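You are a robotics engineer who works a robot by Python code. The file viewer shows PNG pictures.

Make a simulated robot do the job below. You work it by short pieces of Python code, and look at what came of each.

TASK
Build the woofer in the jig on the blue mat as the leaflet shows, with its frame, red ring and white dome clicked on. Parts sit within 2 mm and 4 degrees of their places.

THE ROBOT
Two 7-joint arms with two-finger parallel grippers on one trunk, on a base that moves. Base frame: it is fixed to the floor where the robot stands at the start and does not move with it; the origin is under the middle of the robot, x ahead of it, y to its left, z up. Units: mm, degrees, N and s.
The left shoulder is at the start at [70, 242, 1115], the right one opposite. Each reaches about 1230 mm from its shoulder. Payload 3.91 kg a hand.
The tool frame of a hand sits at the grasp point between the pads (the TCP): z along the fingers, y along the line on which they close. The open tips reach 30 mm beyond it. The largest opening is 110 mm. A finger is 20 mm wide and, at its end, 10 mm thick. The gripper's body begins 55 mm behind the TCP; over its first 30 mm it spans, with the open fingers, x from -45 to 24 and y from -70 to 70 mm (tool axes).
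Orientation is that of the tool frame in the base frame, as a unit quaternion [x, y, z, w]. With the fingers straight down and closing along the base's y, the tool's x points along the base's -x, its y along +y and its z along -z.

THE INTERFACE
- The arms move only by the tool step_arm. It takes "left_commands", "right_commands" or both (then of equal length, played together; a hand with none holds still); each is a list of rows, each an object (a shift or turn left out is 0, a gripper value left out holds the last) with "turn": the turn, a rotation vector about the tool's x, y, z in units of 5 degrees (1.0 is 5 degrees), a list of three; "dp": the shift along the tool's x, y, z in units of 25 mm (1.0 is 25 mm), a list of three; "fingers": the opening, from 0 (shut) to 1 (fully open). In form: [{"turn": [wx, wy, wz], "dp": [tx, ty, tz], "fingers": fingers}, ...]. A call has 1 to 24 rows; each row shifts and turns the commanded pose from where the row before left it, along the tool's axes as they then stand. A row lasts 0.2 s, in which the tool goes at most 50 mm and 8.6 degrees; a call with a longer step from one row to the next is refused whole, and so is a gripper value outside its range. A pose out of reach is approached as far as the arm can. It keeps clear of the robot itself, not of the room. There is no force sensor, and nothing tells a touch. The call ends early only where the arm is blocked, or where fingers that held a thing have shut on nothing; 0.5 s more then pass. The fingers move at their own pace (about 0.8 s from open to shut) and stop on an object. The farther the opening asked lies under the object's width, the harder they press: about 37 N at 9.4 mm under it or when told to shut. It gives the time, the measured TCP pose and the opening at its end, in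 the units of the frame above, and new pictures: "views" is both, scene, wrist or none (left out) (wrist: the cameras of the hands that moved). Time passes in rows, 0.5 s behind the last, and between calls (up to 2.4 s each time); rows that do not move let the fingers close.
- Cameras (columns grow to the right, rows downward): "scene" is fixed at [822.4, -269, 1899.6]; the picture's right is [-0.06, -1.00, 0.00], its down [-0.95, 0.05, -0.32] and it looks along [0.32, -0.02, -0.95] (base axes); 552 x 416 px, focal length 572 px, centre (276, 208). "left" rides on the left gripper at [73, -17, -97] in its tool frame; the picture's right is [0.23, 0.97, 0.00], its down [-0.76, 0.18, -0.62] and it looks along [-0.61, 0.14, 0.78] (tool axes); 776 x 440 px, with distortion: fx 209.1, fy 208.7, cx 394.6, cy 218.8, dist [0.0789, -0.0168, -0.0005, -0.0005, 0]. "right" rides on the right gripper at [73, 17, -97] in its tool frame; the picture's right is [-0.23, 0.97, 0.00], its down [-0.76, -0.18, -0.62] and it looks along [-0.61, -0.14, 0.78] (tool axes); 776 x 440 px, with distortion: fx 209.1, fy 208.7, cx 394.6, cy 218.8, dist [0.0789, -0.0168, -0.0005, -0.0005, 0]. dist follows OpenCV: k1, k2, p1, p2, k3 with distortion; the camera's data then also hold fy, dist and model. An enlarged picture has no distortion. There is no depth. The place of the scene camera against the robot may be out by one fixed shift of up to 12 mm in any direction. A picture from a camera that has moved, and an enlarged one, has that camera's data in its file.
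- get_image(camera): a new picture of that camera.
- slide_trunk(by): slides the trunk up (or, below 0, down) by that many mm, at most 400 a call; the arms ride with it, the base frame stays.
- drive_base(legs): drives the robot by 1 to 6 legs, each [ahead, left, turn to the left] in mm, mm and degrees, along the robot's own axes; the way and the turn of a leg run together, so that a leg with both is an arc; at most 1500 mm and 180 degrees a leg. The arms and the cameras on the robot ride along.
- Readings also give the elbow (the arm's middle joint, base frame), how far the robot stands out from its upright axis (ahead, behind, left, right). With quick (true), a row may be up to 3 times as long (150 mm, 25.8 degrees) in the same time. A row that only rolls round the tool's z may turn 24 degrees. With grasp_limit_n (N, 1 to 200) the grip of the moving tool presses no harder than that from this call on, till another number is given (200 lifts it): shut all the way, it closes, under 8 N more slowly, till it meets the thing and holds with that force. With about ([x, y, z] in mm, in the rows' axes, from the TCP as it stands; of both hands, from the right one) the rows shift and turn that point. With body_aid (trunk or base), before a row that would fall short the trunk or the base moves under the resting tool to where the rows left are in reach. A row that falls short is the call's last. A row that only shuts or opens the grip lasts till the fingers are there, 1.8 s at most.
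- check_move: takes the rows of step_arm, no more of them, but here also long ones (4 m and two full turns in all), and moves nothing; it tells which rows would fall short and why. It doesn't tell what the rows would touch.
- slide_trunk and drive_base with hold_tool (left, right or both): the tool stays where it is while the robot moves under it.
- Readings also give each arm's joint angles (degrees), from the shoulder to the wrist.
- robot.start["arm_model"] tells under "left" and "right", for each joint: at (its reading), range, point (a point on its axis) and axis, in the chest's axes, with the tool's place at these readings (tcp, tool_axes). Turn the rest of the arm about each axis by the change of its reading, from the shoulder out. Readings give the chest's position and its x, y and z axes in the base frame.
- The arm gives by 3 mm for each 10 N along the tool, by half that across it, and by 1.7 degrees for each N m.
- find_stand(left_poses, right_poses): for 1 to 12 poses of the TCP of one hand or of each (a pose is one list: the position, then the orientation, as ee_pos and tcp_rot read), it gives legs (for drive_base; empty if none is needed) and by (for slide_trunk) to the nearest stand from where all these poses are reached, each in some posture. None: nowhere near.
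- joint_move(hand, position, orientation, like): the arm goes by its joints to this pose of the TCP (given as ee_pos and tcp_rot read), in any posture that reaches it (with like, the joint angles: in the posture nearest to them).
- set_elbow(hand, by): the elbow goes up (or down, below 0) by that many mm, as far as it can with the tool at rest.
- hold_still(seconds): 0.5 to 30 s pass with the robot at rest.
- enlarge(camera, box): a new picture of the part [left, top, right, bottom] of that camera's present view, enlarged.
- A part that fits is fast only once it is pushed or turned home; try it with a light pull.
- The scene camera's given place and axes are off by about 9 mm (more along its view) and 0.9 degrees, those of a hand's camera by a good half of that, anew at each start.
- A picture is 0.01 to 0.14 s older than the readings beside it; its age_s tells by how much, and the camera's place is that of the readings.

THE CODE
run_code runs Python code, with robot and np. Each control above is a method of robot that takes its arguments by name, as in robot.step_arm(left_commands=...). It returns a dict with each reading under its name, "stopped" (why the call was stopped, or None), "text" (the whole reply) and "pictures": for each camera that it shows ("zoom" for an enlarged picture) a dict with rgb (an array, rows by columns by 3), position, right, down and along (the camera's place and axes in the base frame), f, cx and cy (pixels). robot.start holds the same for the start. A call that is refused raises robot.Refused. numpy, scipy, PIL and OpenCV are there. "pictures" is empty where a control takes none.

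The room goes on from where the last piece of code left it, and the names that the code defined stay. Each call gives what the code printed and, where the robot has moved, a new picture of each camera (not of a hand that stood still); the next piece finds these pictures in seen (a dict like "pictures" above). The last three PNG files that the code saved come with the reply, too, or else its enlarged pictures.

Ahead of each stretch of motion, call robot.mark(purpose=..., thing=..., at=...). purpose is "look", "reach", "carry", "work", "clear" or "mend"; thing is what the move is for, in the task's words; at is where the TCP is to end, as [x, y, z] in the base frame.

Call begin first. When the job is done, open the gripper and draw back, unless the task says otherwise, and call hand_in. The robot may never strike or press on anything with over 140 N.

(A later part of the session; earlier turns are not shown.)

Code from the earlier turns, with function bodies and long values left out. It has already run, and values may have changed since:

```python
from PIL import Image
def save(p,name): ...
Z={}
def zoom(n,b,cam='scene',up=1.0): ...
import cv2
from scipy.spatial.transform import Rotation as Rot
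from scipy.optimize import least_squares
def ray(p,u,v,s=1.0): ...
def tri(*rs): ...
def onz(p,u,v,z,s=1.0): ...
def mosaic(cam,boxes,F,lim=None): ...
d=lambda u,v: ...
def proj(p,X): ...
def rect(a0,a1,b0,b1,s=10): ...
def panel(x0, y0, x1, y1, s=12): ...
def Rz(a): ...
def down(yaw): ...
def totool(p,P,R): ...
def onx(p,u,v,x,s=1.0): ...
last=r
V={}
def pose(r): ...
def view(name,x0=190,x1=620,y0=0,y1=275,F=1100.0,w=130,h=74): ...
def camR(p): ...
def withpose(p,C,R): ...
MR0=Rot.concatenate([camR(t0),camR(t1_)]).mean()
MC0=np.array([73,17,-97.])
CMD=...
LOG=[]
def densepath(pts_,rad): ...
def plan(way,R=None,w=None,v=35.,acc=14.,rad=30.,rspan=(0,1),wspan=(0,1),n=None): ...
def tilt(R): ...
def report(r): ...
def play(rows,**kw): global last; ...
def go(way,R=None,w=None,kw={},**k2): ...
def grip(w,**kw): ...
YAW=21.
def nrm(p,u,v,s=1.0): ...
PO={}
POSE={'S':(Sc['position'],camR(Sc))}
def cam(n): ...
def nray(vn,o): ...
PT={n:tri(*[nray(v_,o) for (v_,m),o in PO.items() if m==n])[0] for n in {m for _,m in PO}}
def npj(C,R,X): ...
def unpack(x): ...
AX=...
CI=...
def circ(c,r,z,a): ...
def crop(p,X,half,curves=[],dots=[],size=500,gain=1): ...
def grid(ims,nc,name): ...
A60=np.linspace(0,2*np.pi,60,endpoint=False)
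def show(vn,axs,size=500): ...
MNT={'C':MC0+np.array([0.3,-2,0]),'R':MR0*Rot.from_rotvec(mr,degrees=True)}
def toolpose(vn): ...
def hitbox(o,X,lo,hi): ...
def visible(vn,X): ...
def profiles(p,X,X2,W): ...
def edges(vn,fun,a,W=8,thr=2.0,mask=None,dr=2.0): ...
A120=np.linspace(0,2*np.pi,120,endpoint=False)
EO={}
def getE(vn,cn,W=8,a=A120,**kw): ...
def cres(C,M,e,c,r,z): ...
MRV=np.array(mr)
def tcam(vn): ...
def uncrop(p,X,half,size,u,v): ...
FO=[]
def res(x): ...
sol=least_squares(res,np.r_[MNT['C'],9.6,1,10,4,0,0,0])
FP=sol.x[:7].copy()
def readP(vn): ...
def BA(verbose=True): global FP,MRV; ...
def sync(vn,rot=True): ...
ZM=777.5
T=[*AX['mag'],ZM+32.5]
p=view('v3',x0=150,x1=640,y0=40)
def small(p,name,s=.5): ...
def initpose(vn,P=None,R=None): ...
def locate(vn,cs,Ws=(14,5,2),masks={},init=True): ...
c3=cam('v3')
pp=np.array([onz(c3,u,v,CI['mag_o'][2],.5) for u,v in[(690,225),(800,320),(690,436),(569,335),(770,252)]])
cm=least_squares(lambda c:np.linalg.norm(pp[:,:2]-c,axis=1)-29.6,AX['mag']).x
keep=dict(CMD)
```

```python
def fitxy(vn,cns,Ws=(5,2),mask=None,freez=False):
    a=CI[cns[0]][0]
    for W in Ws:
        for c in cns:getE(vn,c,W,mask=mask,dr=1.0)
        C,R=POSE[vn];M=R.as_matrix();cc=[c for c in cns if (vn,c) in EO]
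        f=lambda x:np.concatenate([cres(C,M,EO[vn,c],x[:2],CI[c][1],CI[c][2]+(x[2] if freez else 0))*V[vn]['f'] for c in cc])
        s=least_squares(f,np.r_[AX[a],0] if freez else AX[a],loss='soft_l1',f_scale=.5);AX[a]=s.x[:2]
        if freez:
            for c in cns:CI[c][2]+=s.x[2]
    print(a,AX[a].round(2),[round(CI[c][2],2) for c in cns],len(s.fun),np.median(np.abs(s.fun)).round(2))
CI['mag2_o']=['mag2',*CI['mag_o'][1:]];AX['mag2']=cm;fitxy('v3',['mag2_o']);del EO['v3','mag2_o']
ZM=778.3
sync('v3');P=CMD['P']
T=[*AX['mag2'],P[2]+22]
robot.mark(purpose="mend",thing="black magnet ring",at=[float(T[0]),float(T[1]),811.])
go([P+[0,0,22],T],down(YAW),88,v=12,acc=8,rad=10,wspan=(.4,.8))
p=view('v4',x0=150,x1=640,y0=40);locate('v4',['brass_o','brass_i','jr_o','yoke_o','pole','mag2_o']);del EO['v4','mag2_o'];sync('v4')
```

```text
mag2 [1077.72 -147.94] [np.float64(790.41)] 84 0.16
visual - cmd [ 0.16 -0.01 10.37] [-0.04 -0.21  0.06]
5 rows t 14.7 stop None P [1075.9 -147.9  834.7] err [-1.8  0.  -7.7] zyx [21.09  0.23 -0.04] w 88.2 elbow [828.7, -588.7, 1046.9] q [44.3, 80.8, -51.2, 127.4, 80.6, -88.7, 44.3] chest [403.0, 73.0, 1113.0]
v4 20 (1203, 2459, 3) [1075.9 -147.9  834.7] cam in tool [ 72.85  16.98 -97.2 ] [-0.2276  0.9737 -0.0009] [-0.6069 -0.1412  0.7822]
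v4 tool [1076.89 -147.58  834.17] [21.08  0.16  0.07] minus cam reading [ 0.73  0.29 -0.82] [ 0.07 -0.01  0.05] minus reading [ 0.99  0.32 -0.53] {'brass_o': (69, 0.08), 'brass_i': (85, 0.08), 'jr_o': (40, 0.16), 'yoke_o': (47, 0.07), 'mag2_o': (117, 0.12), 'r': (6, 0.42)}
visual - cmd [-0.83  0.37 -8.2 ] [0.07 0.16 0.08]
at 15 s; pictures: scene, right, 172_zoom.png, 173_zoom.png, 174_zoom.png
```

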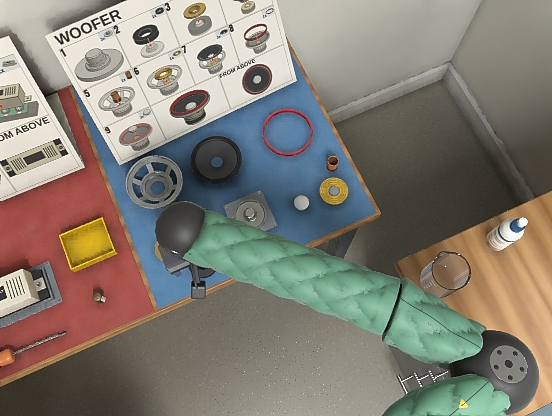

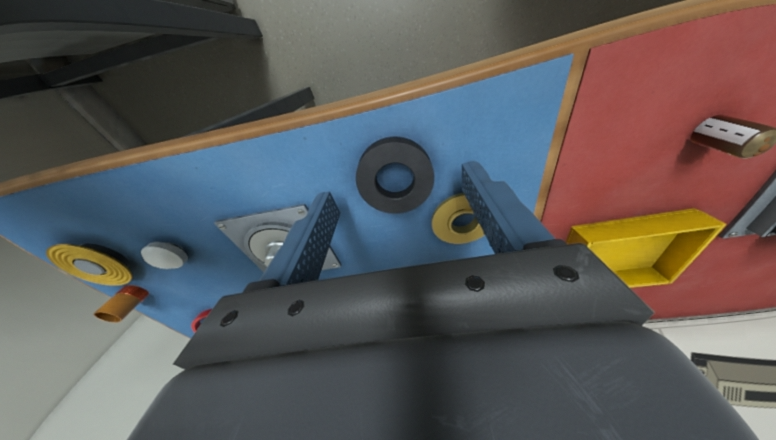

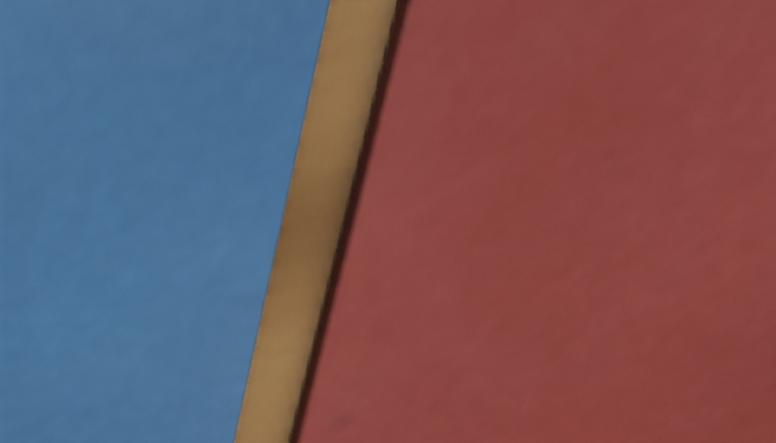

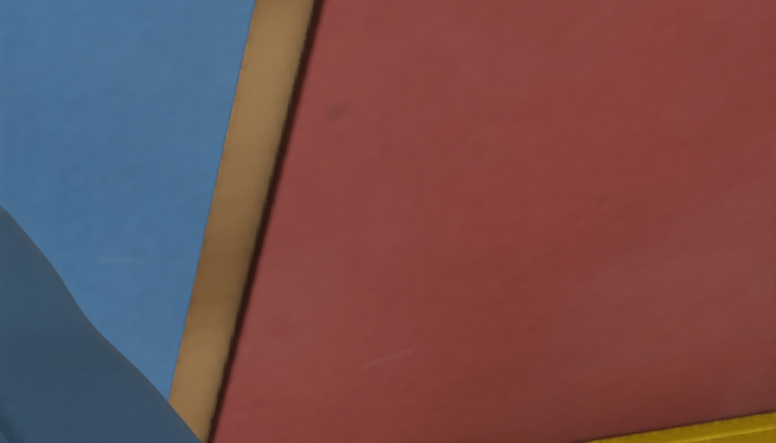

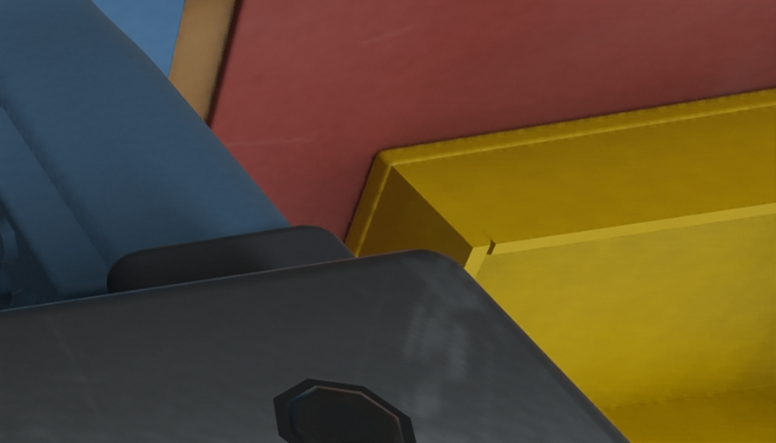

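```python
T=[*AX['mag2'],ZM+32.5]
robot.mark(purpose="reach",thing="black magnet ring",at=list(map(float,T)))
go([T],down(YAW),v=12,acc=8)
def arrived(tol=4): return last['stopped'] is None and np.linalg.norm(pose(last)[0]-CMD['P'])<tol
if arrived(): grip(0)
p=view('v5',x0=150,x1=640,y0=40);locate('v5',['brass_o','brass_i','jr_o','yoke_o','pole']);small(p,'o1.png')
```

```text
4 rows t 15.9 stop None P [1077.1 -148.9  811.9] err [-0.6 -1.   1.1] zyx [21.09  0.25  0.07] w 88.2 elbow [828.5, -584.7, 1046.1] q [44.4, 80.5, -54.3, 126.6, 78.7, -86.4, 44.1] chest [403.1, 74.0, 1114.0]
t 17.3 stop None P [1076.9 -149.   811.6] err [-0.8 -1.1  0.8] zyx [20.85  0.23 -0.04] w 57.7 elbow [827.1, -586.6, 1046.2] q [44.3, 80.6, -54.2, 126.6, 78.7, -86.2, 44.4] chest [402.9, 74.1, 1114.0]
v5 20 (1203, 2459, 3) [1076.9 -149.   811.6] cam in tool [ 72.63  18.81 -94.8 ] [-0.2299  0.9732 -0.0018] [-0.6058 -0.1417  0.7829]
v5 tool [1077.99 -147.74  809.8 ] [20.68  0.22  0.07] minus cam reading [ 1.39 -0.45  0.4 ] [ 0.02 -0.02  0.05] minus reading [ 1.09  1.26 -1.8 ] {'brass_o': (37, 0.09), 'jr_o': (46, 0.17), 'yoke_o': (49, 0.08), 'r': (6, 0.35)}
at 17 s; pictures: scene, right, o1.png
```

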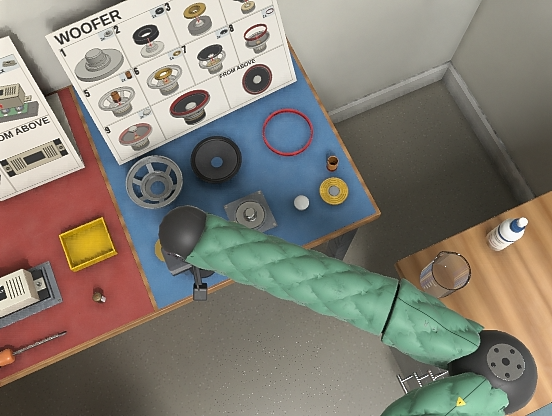

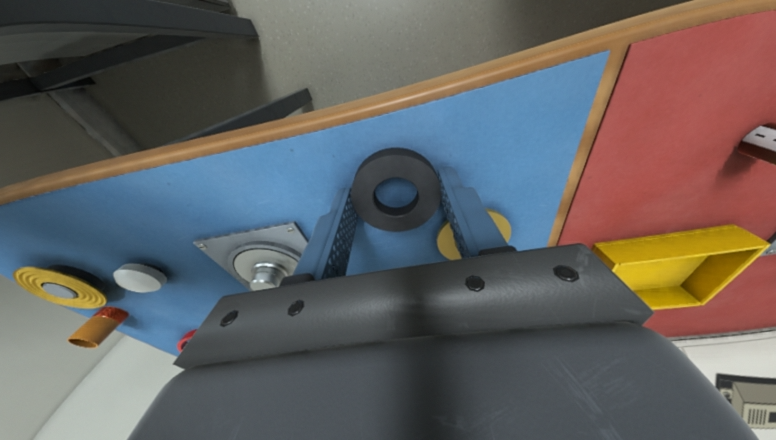

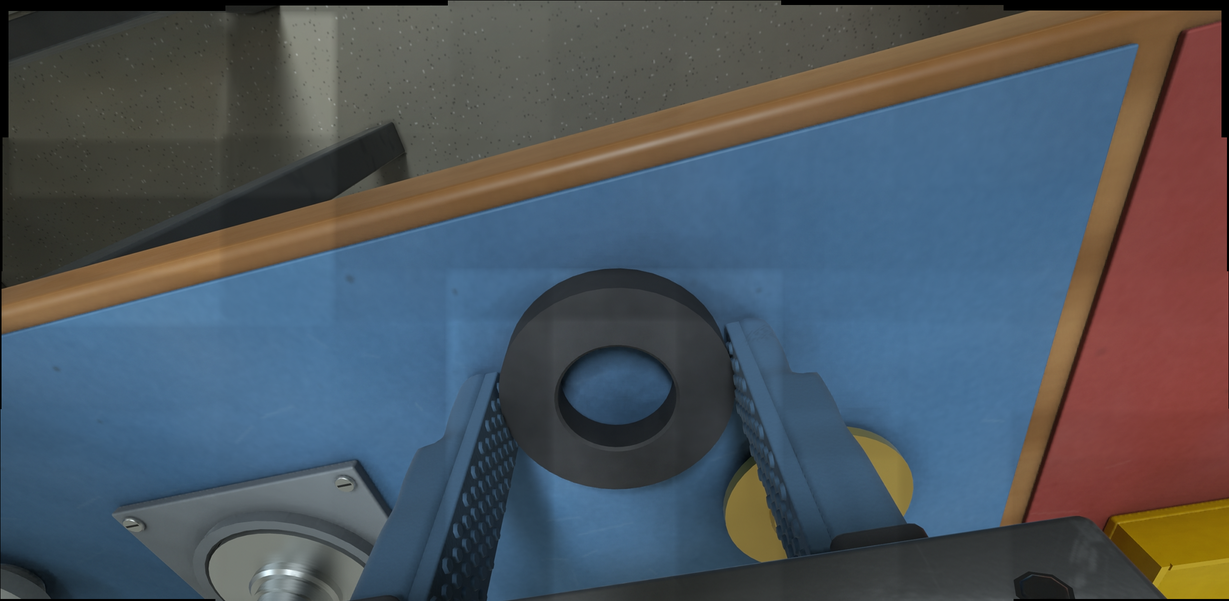

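```python
def circ3(c,tv,r,dz,a):
    return c+Rot.from_rotvec([tv[0],tv[1],0],degrees=True).apply(np.stack([r*np.cos(a),r*np.sin(a),np.full(len(a),dz)],1))
def fitpart(vn,c0,rs,Ws=(12,4,2),tp=2.0,mask=None,thr=2.0):
    vns=[vn] if isinstance(vn,str) else vn
    x=np.r_[c0,0,0][:5].astype(float)
    for W in Ws:
        es=[(v_,r[0],r[1],edges(v_,lambda a:circ3(x[:3],x[3:],r[0],r[1],a),r[2] if len(r)>2 else A120,W,dr=1.5,mask=mask,thr=thr)) for r in rs for v_ in vns]
        def res(x):
            Q=Rot.from_rotvec([x[3],x[4],0],degrees=True).inv()
            return np.concatenate([cres(Q.apply(POSE[v_][0]-x[:3]),(Q*POSE[v_][1]).as_matrix(),e,np.zeros(2),r,dz)*V[v_]['f'] for v_,r,dz,e in es if len(e)]+[x[3:]/tp])
        s=least_squares(res,x,loss='soft_l1',f_scale=.5);s=least_squares(res,s.x,loss='cauchy',f_scale=.6);x=s.x
    msg=''
    if vns[0][0]!='S':
        P,R=toolpose(vns[0]);msg='in tool %s'%R.inv().apply(x[:3]-P).round(2)
    print('part',x[:3].round(2),'off jig',(x[:2]-AX['jig']).round(2),'tilt',x[3:].round(2),msg,[len(e[3]) for e in es],np.median(np.abs(s.fun)).round(2))
    return x
def showpart(vn,x,rs,half=None,size=900,extra=[],gain=1.3):
    return crop(cam(vn),x[:3],half or max(r[0] for r in rs)*1.3+8,[circ3(x[:3],x[3:],r[0],r[1],A60) for r in rs]+[circ(AX[CI[c][0]],CI[c][1],CI[c][2],A60) for c in extra],size=size,gain=gain)
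def notbehind(vn,*discs):
    def m(X):
        C=POSE[vn][0];ok=np.ones(len(X),bool)
        for c,r in discs:
            t=(c[2]-C[2])/(X[:,2]-C[2]);Y=C+(X-C)*t[:,None];ok&=(np.linalg.norm(Y[:,:2]-np.array(c[:2]),axis=1)>r)|(t>1)
        return ok
    return m
MAG=[(CI['mag_o'][1],0)]
xm=fitpart('v5',[*AX['mag2'],790.4],MAG)
sync('v5',rot=False);P=CMD['P'];J=AX['jig']
robot.mark(purpose="carry",thing="black magnet ring",at=[float(J[0]),float(J[1]),819.])
go([[P[0],P[1],856],[J[0],J[1],856],[J[0],J[1],841]],v=26,acc=10,rad=25)
p=view('v6',x0=130,x1=640,y0=30)
P=CMD['P'];mk=notbehind('v6',(P-[0,0,19],33),(P-[0,0,32],33))
locate('v6',['brass_o','brass_i','jr_o','yoke_o','sp_i','sp_o','coil_i','fr_o','fr_l','cone_s'],masks={'all':mk})
xm=fitpart('v6',toolpose('v6')[0]-[0,0,19.4],MAG);small(p,'o1.png')
```

```text
part [1077.71 -147.7   790.43] off jig [-92.27  97.35] tilt [-0.05  0.13] in tool [ 0.18  0.09 19.37] [89] 0.12
visual - cmd [ 0.27  0.2  -1.  ] [ 0.07  0.22 -0.32]
10 rows t 19.8 stop None P [1167.8 -245.6  843.3] err [-2.2 -0.6  2.3] zyx [20.85  0.25  0.07] w 57.7 elbow [807.2, -600.5, 1075.1] q [45.1, 84.4, -50.8, 113.9, 84.0, -86.3, 28.6] chest [403.2, 73.5, 1114.0]
v6 20 (1250, 2551, 3) [1167.8 -245.6  843.3] cam in tool [ 72.7   17.32 -94.89] [-0.2296  0.9733 -0.0006] [-0.6068 -0.1426  0.7819]
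v6 tool [1169.4  -246.13  841.14] [20.71  0.18  0.16] minus cam reading [ 1.28 -0.76 -0.17] [0.05 0.02 0.05] minus reading [ 1.6  -0.53 -2.16] {'brass_o': (49, 0.15), 'brass_i': (21, 0.16), 'jr_o': (47, 0.3), 'yoke_o': (28, 3.21), 'sp_i': (120, 0.1), 'sp_o': (92, 0.3), 'coil_i': (120, 0.1), 'r': (6, 0.34)}
part [1169.11 -246.04  821.84] off jig [-0.87 -1.  ] tilt [-0.    0.19] in tool [ 0.2   0.11 19.3 ] [88] 0.12
at 20 s; pictures: scene, right, o1.png
```

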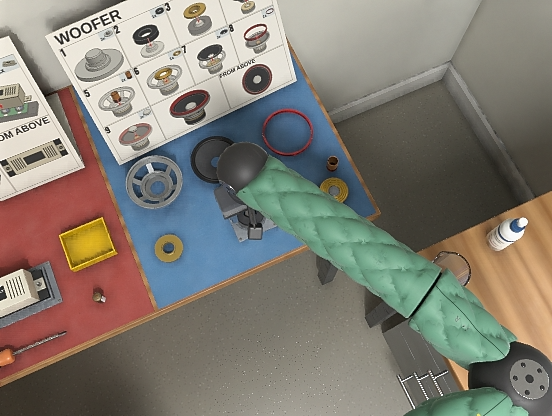

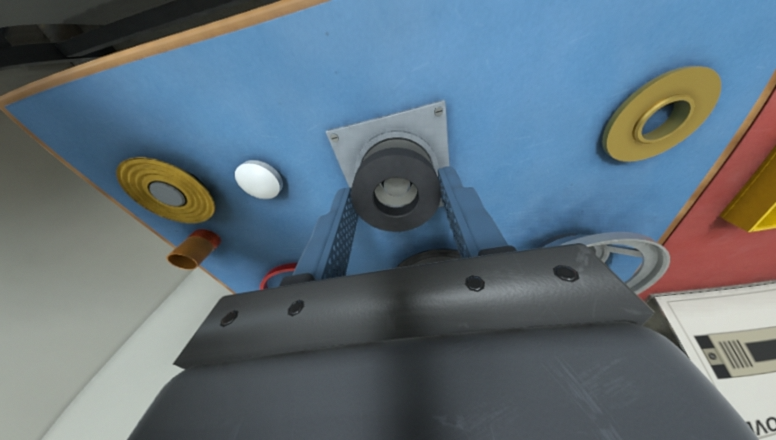

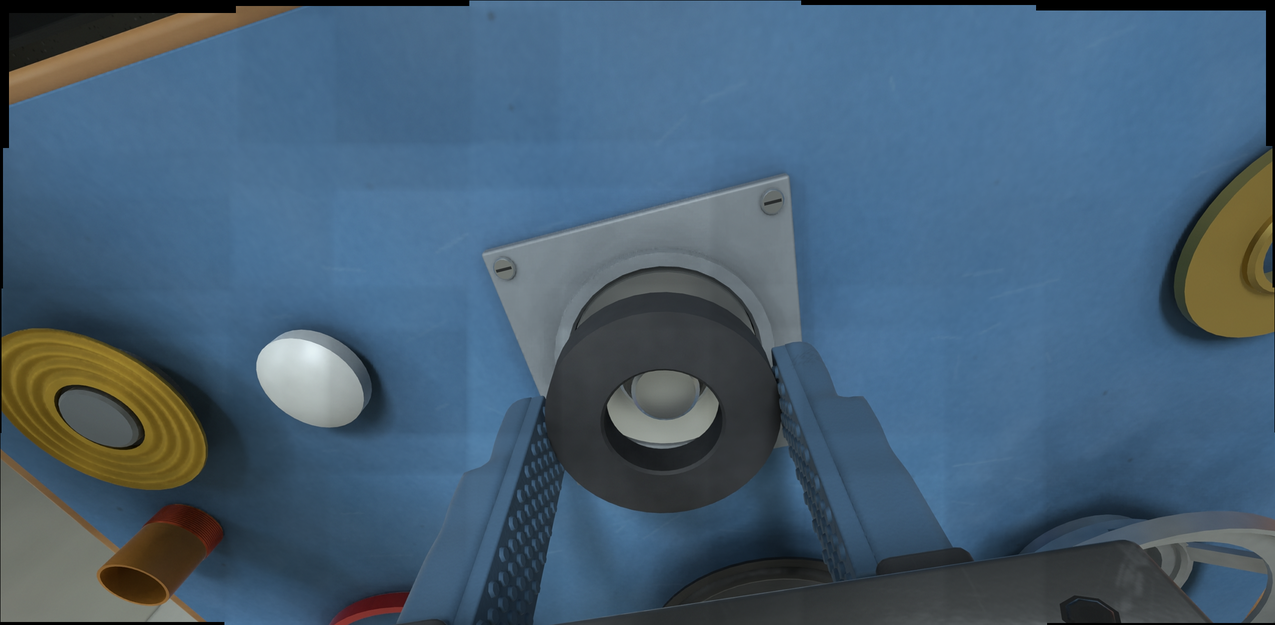

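```python
del EO['v6','yoke_o']
sync('v6',rot=False);P=CMD['P'];d_=np.r_[J-xm[:2],0]
go([P+d_+[0,0,-10],P+d_+[0,0,-22.8]],v=7,acc=5,rad=4)
p=view('v7',x0=100,x1=720,y0=40)
P=CMD['P'];mk=notbehind('v7',(P-[0,0,19],31),(P-[0,0,31],31))
locate('v7',['brass_o','brass_i','jr_o','sp_i','sp_o','coil_i'],masks={'all':mk})
xm=fitpart('v7',toolpose('v7')[0]-[0,0,19.4],MAG);Image.fromarray(showpart('v7',xm,MAG,extra=['pole','jr_o'])).save('o1.png')
```

```text
visual - cmd [-0.58 -1.08  0.14] [ 0.16  0.18 -0.29]
5 rows t 21.1 stop None P [1168.9 -245.2  820.2] err [-1.4 -0.1  1.9] zyx [20.85  0.25  0.07] w 57.7 elbow [810.5, -602.0, 1068.5] q [43.7, 83.8, -51.6, 113.3, 82.7, -84.5, 28.6] chest [403.0, 73.2, 1115.2]
v7 24 (1200, 3052, 3) [1168.9 -245.2  820.2] cam in tool [ 72.95  16.67 -94.7 ] [-0.2288  0.9734  0.0002] [-0.6063 -0.1427  0.7823]
v7 tool [1170.69 -245.54  818.87] [20.72  0.14  0.16] minus cam reading [1.52 0.15 0.91] [ 0.11 -0.05  0.01] minus reading [ 1.79 -0.34 -1.33] {'brass_o': (73, 0.17), 'brass_i': (84, 0.09), 'jr_o': (34, 0.29), 'sp_i': (120, 0.18), 'sp_o': (87, 0.19), 'coil_i': (22, 0.42), 'r': (6, 0.54)}
part [1170.44 -245.47  799.53] off jig [ 0.46 -0.42] tilt [0.07 0.15] in tool [ 0.19  0.09 19.34] [87] 0.12
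at 21 s; pictures: scene, right, o1.png
```

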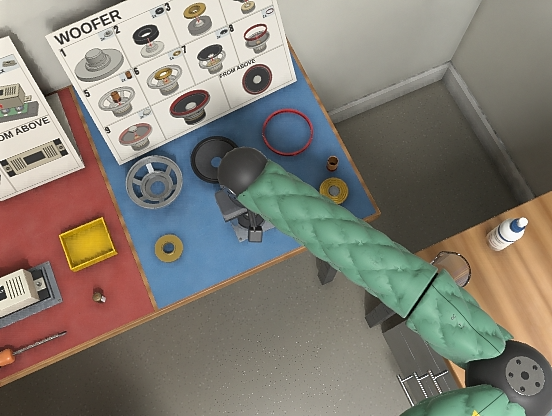

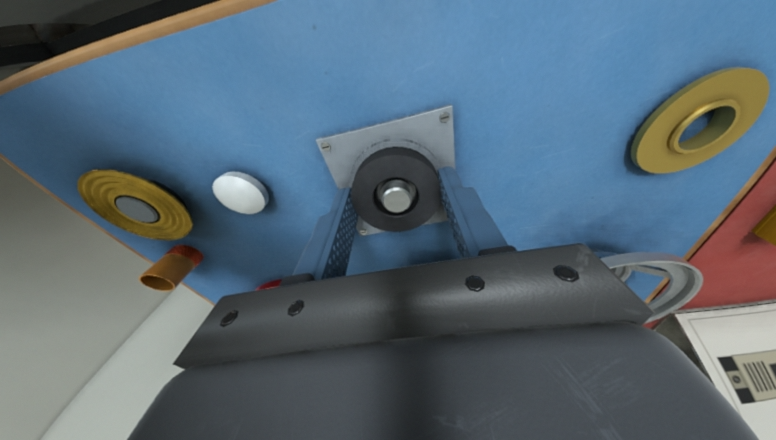

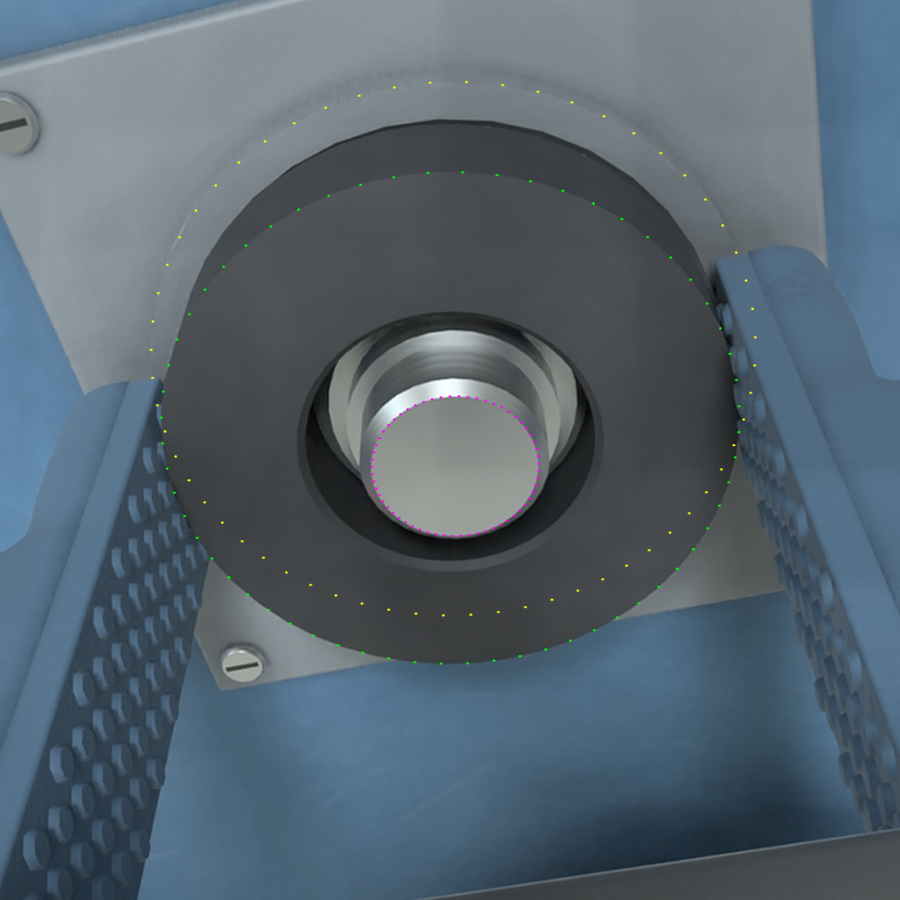

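```python
sync('v7',rot=False)
def seq(*segs,**kw):
    rows=[]
    for s in segs:
        if 'way' in s:
            r_,P,Rc=plan(**s);rows+=r_;CMD['P'],CMD['R']=P,Rc
        else: rows+=[{'fingers':s['w']/110} if 'w' in s else {'dp':[0,0,0]}]*s.get('n',1)
        if s.get('w') is not None:CMD['w']=s['w']
    r=play(rows,**kw)
    if r['stopped']:CMD['P'],CMD['R']=pose(r)
    LOG.append((CMD['P'].copy(),CMD['R'],r));print(len(rows),'rows',end=' ');report(r);return r
def mark(pu,th,at):robot.mark(purpose=pu,thing=th,at=[round(float(a),1) for a in at])
P=CMD['P'];B=AX['brass']
mark("clear","black magnet ring",P)
seq(dict(way=[P+[-.35,.35,0]]),dict(w=76))
mark("reach","brass top plate",[*B,812])
P=CMD['P'];go([[P[0],P[1],850],[*B,850],[*B,829]],v=32,acc=11,rad=25)
p=view('v8',x0=60,x1=640,y0=40)
locate('v8',['brass_o','brass_i','pole','sp_i','coil_i','cone_s','fr_l']);sync('v8',rot=False)
xm=fitpart('v8',xm[:3],MAG);small(p,'o1.png')
```

```text
visual - cmd [ 0.42 -0.4   0.53] [ 0.16  0.14 -0.28]
2 rows t 21.8 stop None P [1168.  -245.1  820.1] err [-2.3  0.1  1.2] zyx [20.85  0.36  0.05] w 75.6 elbow [812.2, -599.1, 1067.8] q [43.7, 83.7, -51.6, 113.4, 82.7, -84.5, 28.6] chest [403.0, 73.3, 1115.2]
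10 rows t 24.1 stop None P [1110.1  -80.7  830.8] err [-1.   0.2  1.8] zyx [20.73  0.47  0.03] w 75.6 elbow [883.8, -533.8, 995.5] q [48.5, 70.3, -52.6, 122.7, 77.7, -94.7, 47.7] chest [403.2, 74.8, 1113.5]
v8 20 (1199, 2868, 3) [1110.1  -80.7  830.8] cam in tool [ 73.    17.85 -95.69] [-0.2269  0.974   0.0001] [-0.6084 -0.1419  0.7809]
v8 tool [1111.67  -80.31  829.04] [20.7   0.26  0.16] minus cam reading [ 1.56 -0.38 -0.69] [ 0.13 -0.03 -0.01] minus reading [ 1.57  0.39 -1.76] {'brass_o': (120, 0.12), 'brass_i': (120, 0.1), 'pole': (115, 0.08), 'r': (6, 0.54)}
visual - cmd [0.6  0.55 0.04] [ 0.16  0.26 -0.3 ]
part [1169.95 -245.    799.4 ] off jig [-0.04  0.05] tilt [-0.04  0.03] in tool [   3.6  -174.78   28.91] [118] 0.09
at 24 s; pictures: scene, right, o1.png
```

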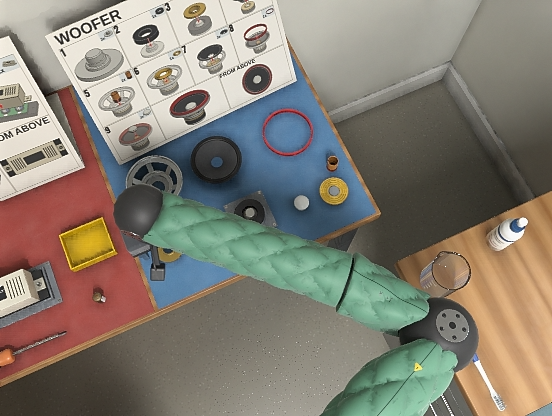

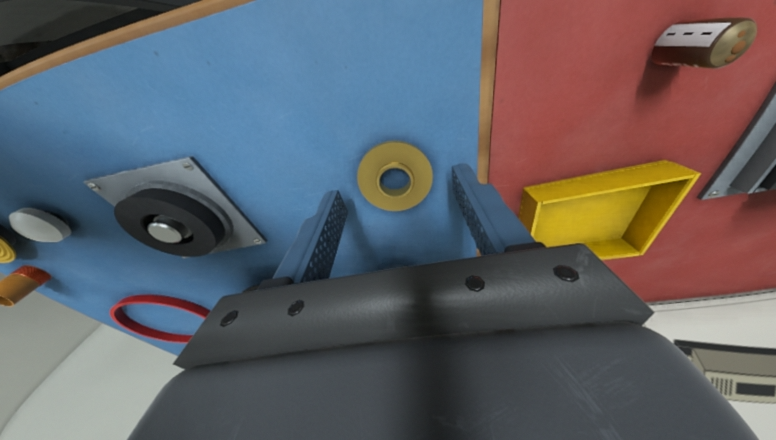

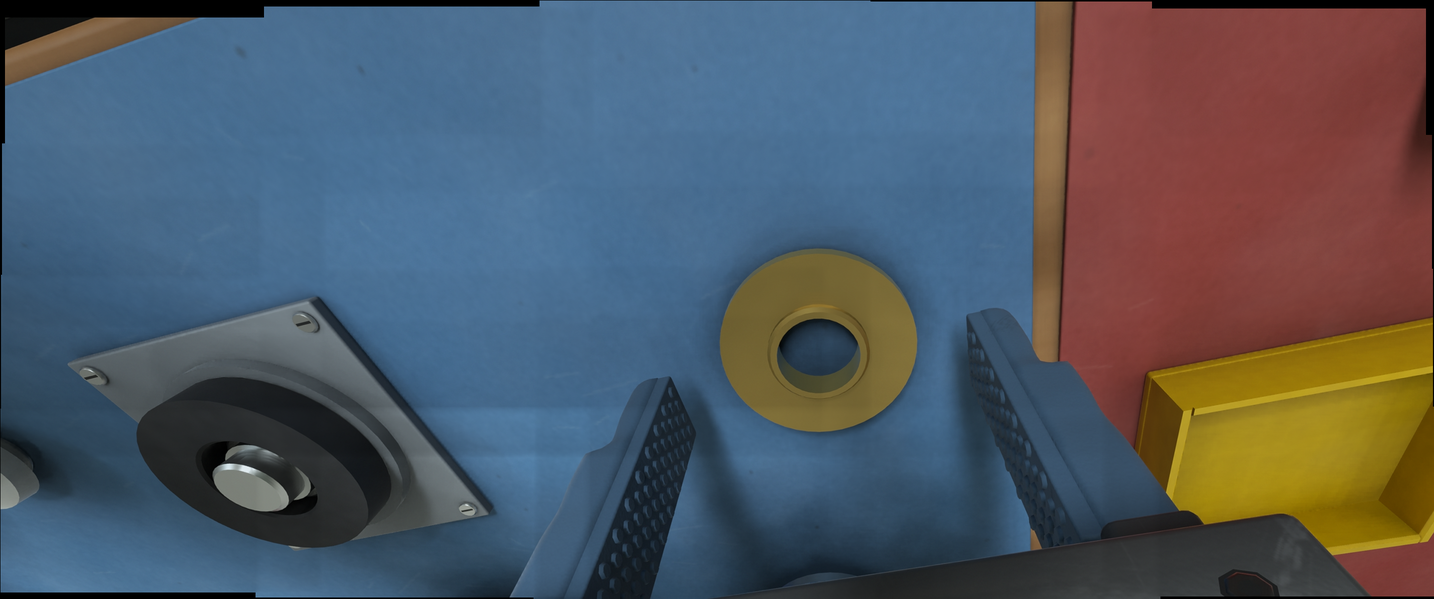

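```python
AX['magJ']=xm[:2].copy();CI['magJ']=['magJ',MAG[0][0],xm[2]]
sync('v8')
go([[*B,810.8]],down(YAW),v=9,acc=7)
if arrived(): grip(0)
p=view('v9',x0=40,x1=640,y0=60);locate('v9',['pole','magJ','brass_o','brass_i']);sync('v9',rot=False)
BR=[(CI['brass_o'][1],0),(CI['brass_i'][1],CI['brass_i'][2]-CI['brass_o'][2])]
xb=fitpart('v9',[*B,CI['brass_o'][2]],BR);Image.fromarray(showpart('v9',xb,BR)).save('o1.png')
```

```text
visual - cmd [0. 0. 0.] [ 0.16  0.26 -0.3 ]
4 rows t 25.3 stop None P [1109.5  -80.3  812.7] err [-1.6  0.6  1.9] zyx [21.2   0.05 -0.36] w 75.6 elbow [887.8, -530.3, 987.3] q [47.3, 70.1, -53.4, 122.4, 75.8, -93.6, 47.2] chest [403.1, 74.9, 1113.5]
t 26.8 stop None P [1109.2  -81.3  811. ] err [-1.9 -0.4  0.2] zyx [21.32  0.07 -0.25] w 55.1 elbow [884.1, -533.7, 988.0] q [47.2, 70.2, -53.4, 122.5, 75.8, -93.4, 47.1] chest [403.2, 74.9, 1113.5]
v9 20 (1101, 2959, 3) [1109.2  -81.3  811. ] cam in tool [ 72.07  16.72 -97.57] [-0.2279  0.9737  0.0016] [-0.6076 -0.1436  0.7811]
v9 tool [1110.56  -80.99  810.42] [21.29 -0.13 -0.2 ] minus cam reading [ 0.08  0.48 -1.36] [ 0.12 -0.02  0.06] minus reading [ 1.36  0.31 -0.58] {'pole': (114, 0.1), 'magJ': (117, 0.13), 'brass_o': (91, 0.27), 'brass_i': (120, 0.18), 'r': (6, 0.43)}
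visual - cmd [-0.51 -0.13 -0.38] [-0.2  -0.13  0.29]
part [1110.99  -80.86  785.53] off jig [-58.99 164.19] tilt [0.32 0.32] in tool [-0.43  0.07 24.88] [91, 120] 0.09
at 27 s; pictures: scene, right, o1.png
```

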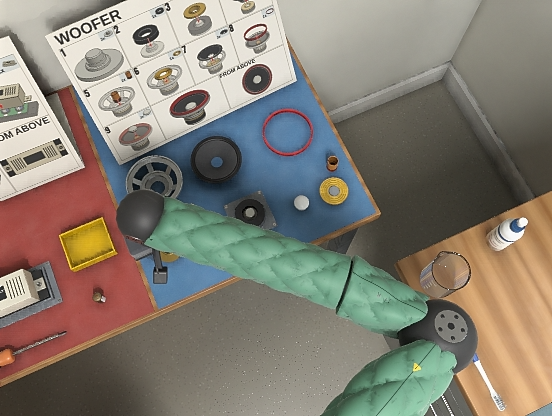

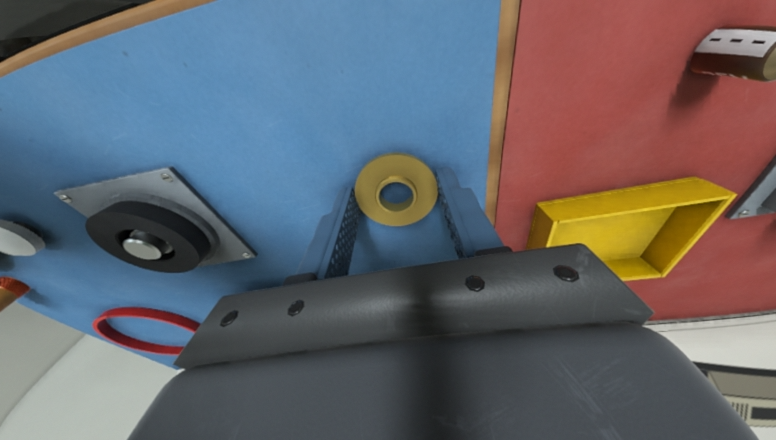

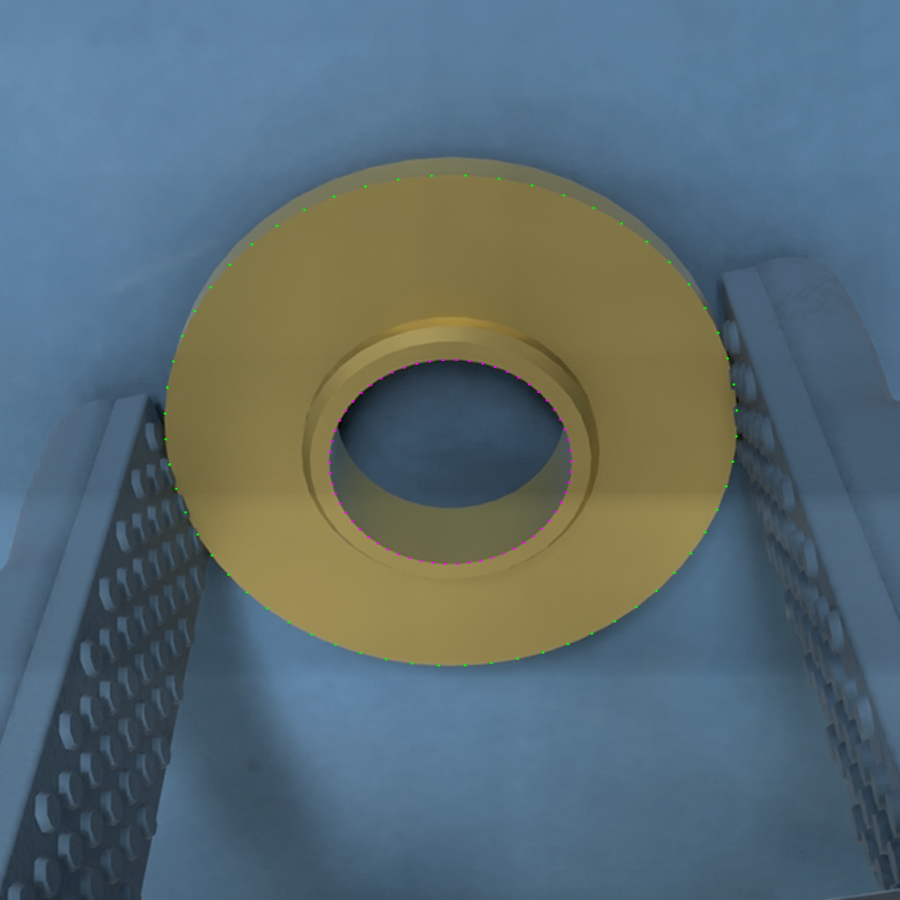

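```python
del EO['v9','brass_o'],EO['v9','brass_i']
P=CMD['P'];mark("carry","brass top plate",[*J,829.7]);Jt=J-[.4,.1]
go([[P[0],P[1],855],[*Jt,855],[*Jt,840]],v=30,acc=11,rad=25)
p=view('v10',x0=100,x1=720,y0=40)
P=CMD['P'];mk=notbehind('v10',(P-[0,0,25],30),(P-[0,0,29],30));mk2=notbehind('v10',([*J,799.4],31),([*J,788],30),(P-[0,0,25],30))
locate('v10',['jr_o','magJ','sp_i','sp_o','coil_i','fr_l'],masks={'all':mk,'jr_o':mk2});sync('v10',rot=False)
xb=fitpart('v10',toolpose('v10')[0]-[0,0,24.9],BR);Image.fromarray(showpart('v10',xb,BR,extra=['jr_o','magJ'])).save('o1.png')
```

```text
10 rows t 29.3 stop None P [1169.4 -245.6  840.6] err [-0.2 -0.5  0.6] zyx [21.32  0.07 -0.25] w 55.1 elbow [810.4, -596.2, 1071.1] q [44.0, 84.0, -49.6, 114.0, 83.3, -86.6, 28.4] chest [403.2, 74.5, 1114.1]
v10 24 (1200, 3052, 3) [1169.4 -245.6  840.6] cam in tool [ 71.76  17.79 -95.67] [-0.229   0.9734  0.0018] [-0.607  -0.1443  0.7815]
v10 tool [1170.11 -244.69  839.97] [21.21 -0.05 -0.23] minus cam reading [-0.42  0.08  0.54] [0.11 0.02 0.04] minus reading [ 0.71  0.91 -0.63] {'jr_o': (36, 0.34), 'magJ': (21, 0.21), 'sp_i': (120, 0.19), 'sp_o': (114, 0.23), 'coil_i': (120, 0.13), 'r': (6, 0.35)}
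visual - cmd [ 0.53  0.46 -0.03] [-0.23 -0.05  0.21]
part [1170.52 -244.58  815.07] off jig [0.54 0.46] tilt [0.36 0.44] in tool [-0.44  0.05 24.91] [89, 117] 0.15
at 29 s; pictures: scene, right, o1.png
```

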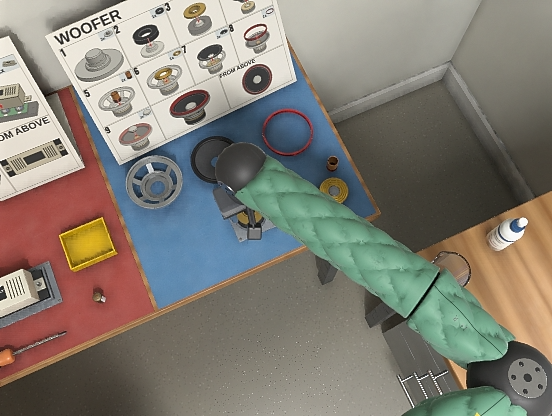

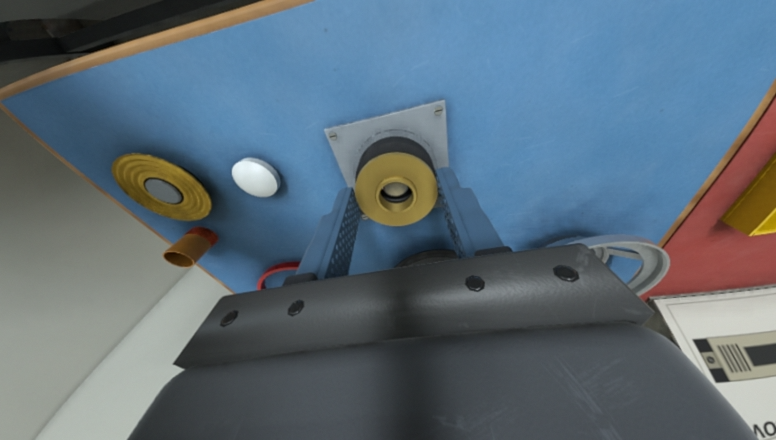

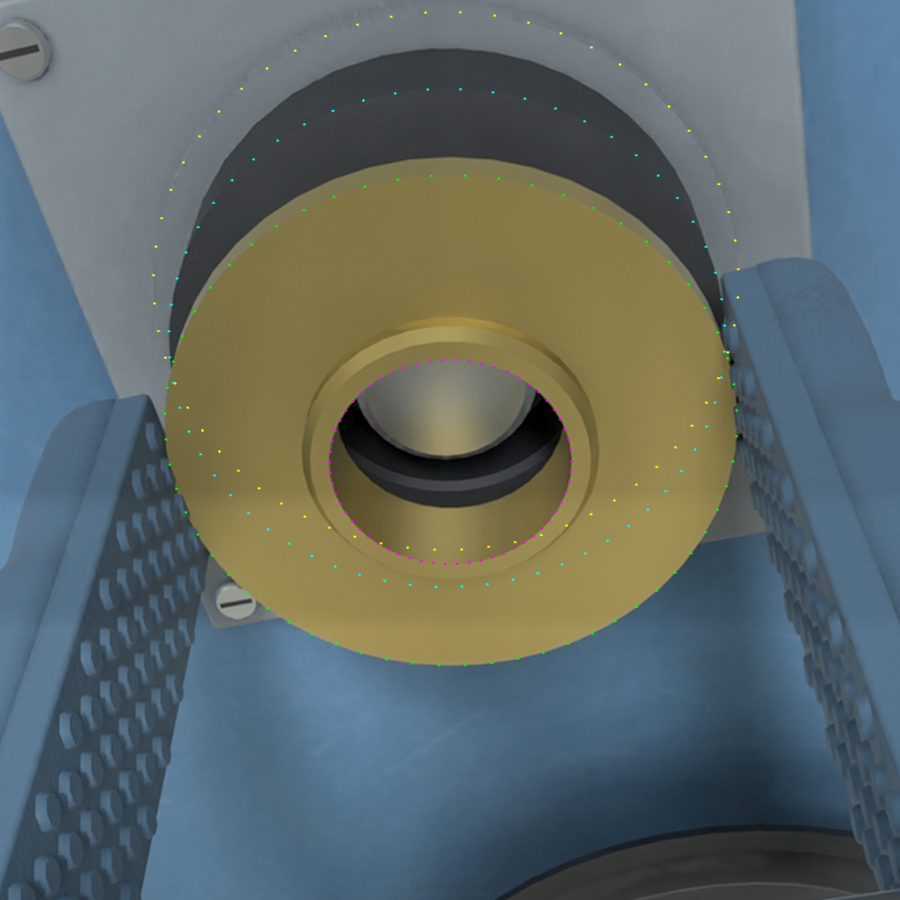

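```python
for s_ in 'ABCD':
    AX['s'+s_]=PT['s'+s_][:2].copy();CI['s'+s_]=['s'+s_,2.9,PT['s'+s_][2]]
P=CMD['P'];d_=np.r_[J-xb[:2],0]
go([P+d_+[0,0,-4],np.r_[(P+d_)[:2],829.7]],v=5,acc=4,rad=2)
p=view('v11',x0=100,x1=720,y0=40)
P=CMD['P'];mk2=notbehind('v11',([*J,799.4],31),([*J,788],30),(P-[0,0,25],30))
locate('v11',['jr_o','sp_i','sp_o','coil_i','pole'],masks={'jr_o':mk2});sync('v11',rot=False)
xb=fitpart('v11',toolpose('v11')[0]-[0,0,24.9],BR);Image.fromarray(showpart('v11',xb,BR,half=70,size=1100,extra=['jr_o','magJ','pole','sA','sB','sC'])).save('o1.png')
```

```text
4 rows t 30.3 stop None P [1168.4 -244.7  831.9] err [-1.2  0.5  2.2] zyx [21.32  0.09 -0.13] w 55.1 elbow [810.2, -600.8, 1066.1] q [43.4, 83.8, -50.0, 113.8, 82.8, -85.8, 28.4] chest [403.2, 74.5, 1114.1]
v11 24 (1200, 3052, 3) [1168.4 -244.7  831.9] cam in tool [ 70.46  17.92 -95.86] [-0.2269  0.974   0.0012] [-0.6084 -0.1427  0.7806]
v11 tool [1170.06 -244.28  829.94] [21.19 -0.05 -0.23] minus cam reading [-0.73 -1.24 -1.08] [-0.05  0.07 -0.1 ] minus reading [ 1.66  0.42 -1.96] {'jr_o': (40, 0.31), 'sp_i': (120, 0.22), 'sp_o': (115, 0.17), 'coil_i': (108, 0.2), 'pole': (120, 0.13), 'r': (6, 0.71)}
visual - cmd [0.49 0.87 0.24] [-0.23 -0.05  0.19]
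part [1170.44 -244.19  805.08] off jig [0.46 0.86] tilt [0.32 0.51] in tool [-0.41  0.06 24.85] [90, 116] 0.11
at 30 s; pictures: scene, right, o1.png
```

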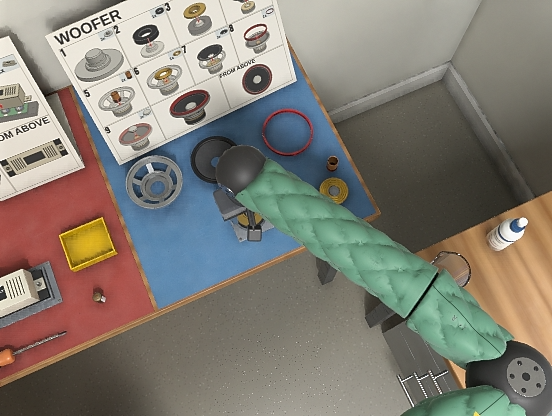

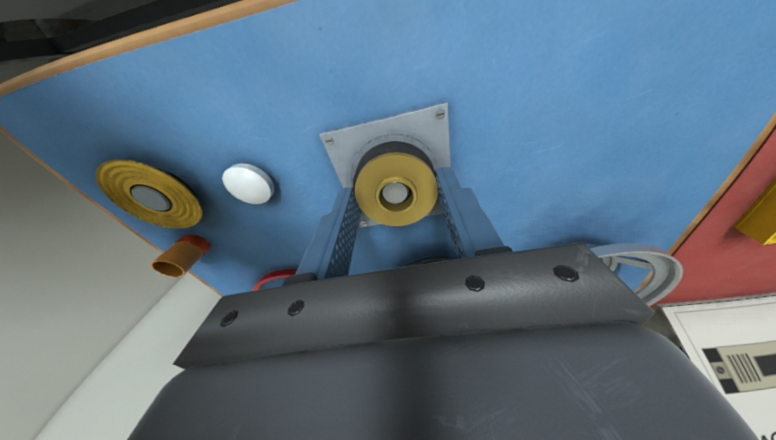

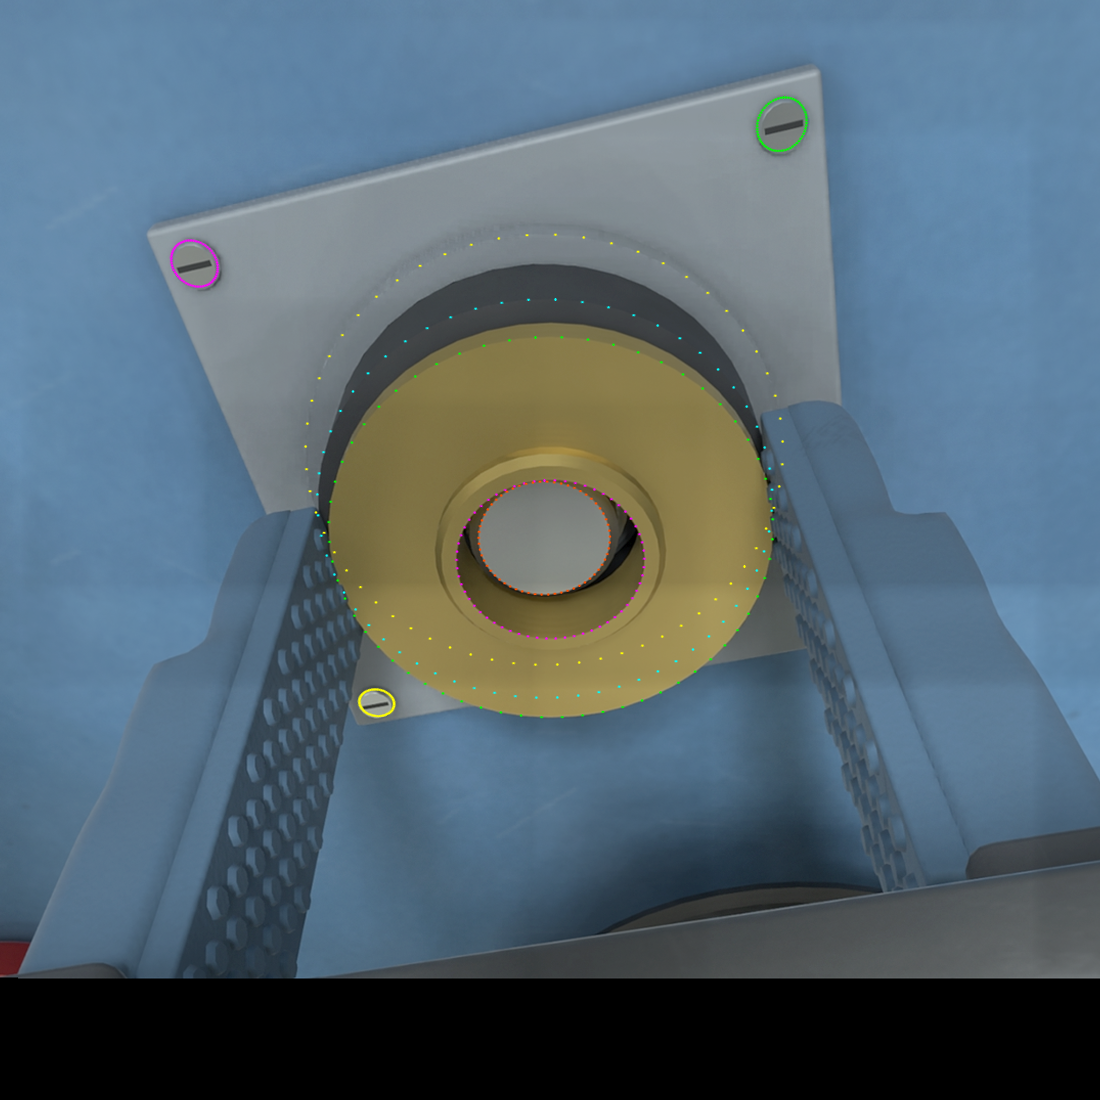

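```python
P=CMD['P'];d_=np.r_[J-xb[:2],-0.3]
go([P+d_])
p=view('v12',x0=100,x1=720,y0=40)
locate('v12',['jr_o','sp_i','sp_o','coil_i','pole'],masks={'jr_o':mk2});sync('v12',rot=False)
xb=fitpart('v12',toolpose('v12')[0]-[0,0,24.9],BR)
def ortho(vn,c,z,half,s=8,gain=1.2):
    g=np.arange(half,-half,-1/s);Xg,Yg=np.meshgrid(g,g,indexing='ij')
    uv=proj(cam(vn),np.stack([c[0]+Xg,c[1]+Yg,np.full(Xg.shape,z)],-1)).astype(np.float32)
    return (255*(cv2.remap(V[vn]['rgb'],uv[...,0],uv[...,1],cv2.INTER_CUBIC)/255.)**(1/gain)).astype(np.uint8)
F=AX['frame'];zf=withpose(Z['frame'],*POSE['S'])
for u,v in[(430,203),(487,182),(697,210),(742,247),(803,436),(790,492),(651,638),(594,660),(390,637),(343,604),(270,417),(286,362)]:
    X=onz(zf,u,v,CI['fr_l'][2]-1,2)[:2]-F;print(np.degrees(np.arctan2(X[1],X[0])).round(1),np.linalg.norm(X).round(1),end=' | ')
Image.fromarray(crop(cam('v1'),[*F,800],70,size=1200,gain=1.2)).save('o1.png')
zoom('o2',[540,210,700,310],'right',up=2);
```

```text
1 rows t 30.7 stop None P [1167.7 -246.3  831. ] err [-1.9 -1.2  1.4] zyx [21.2  -0.04 -0.23] w 55.1 elbow [809.5, -602.0, 1068.6] q [43.3, 84.0, -50.0, 113.9, 82.8, -85.6, 28.3] chest [403.2, 74.5, 1114.1]
v12 24 (1200, 3052, 3) [1167.7 -246.3  831. ] cam in tool [ 72.19  16.66 -96.91] [-0.2253  0.9743 -0.0003] [-0.6063 -0.1399  0.7828]
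v12 tool [1169.11 -245.74  829.93] [21.19 -0.05 -0.23] minus cam reading [ 0.54  0.48 -0.99] [-0.01 -0.01 -0.09] minus reading [ 1.41  0.56 -1.07] {'jr_o': (32, 0.3), 'sp_i': (120, 0.21), 'sp_o': (115, 0.2), 'coil_i': (97, 0.2), 'pole': (113, 0.1), 'r': (6, 0.51)}
visual - cmd [-0.49 -0.6   0.29] [-0.23 -0.05  0.19]
part [1169.52 -245.64  805.02] off jig [-0.46 -0.59] tilt [0.35 0.45] in tool [-0.43  0.05 24.91] [89, 120] 0.11
24.6 44.2 | 11.4 44.3 | -36.4 44.9 | -49.8 44.9 | -97.3 44.7 | -110.2 44.8 | -154.5 44.1 | -167.5 44.2 | 146.9 44.3 | 133.8 44.4 | 86.0 44.8 | 73.1 44.1 |
at 31 s; pictures: scene, o1.png, o2.png
```

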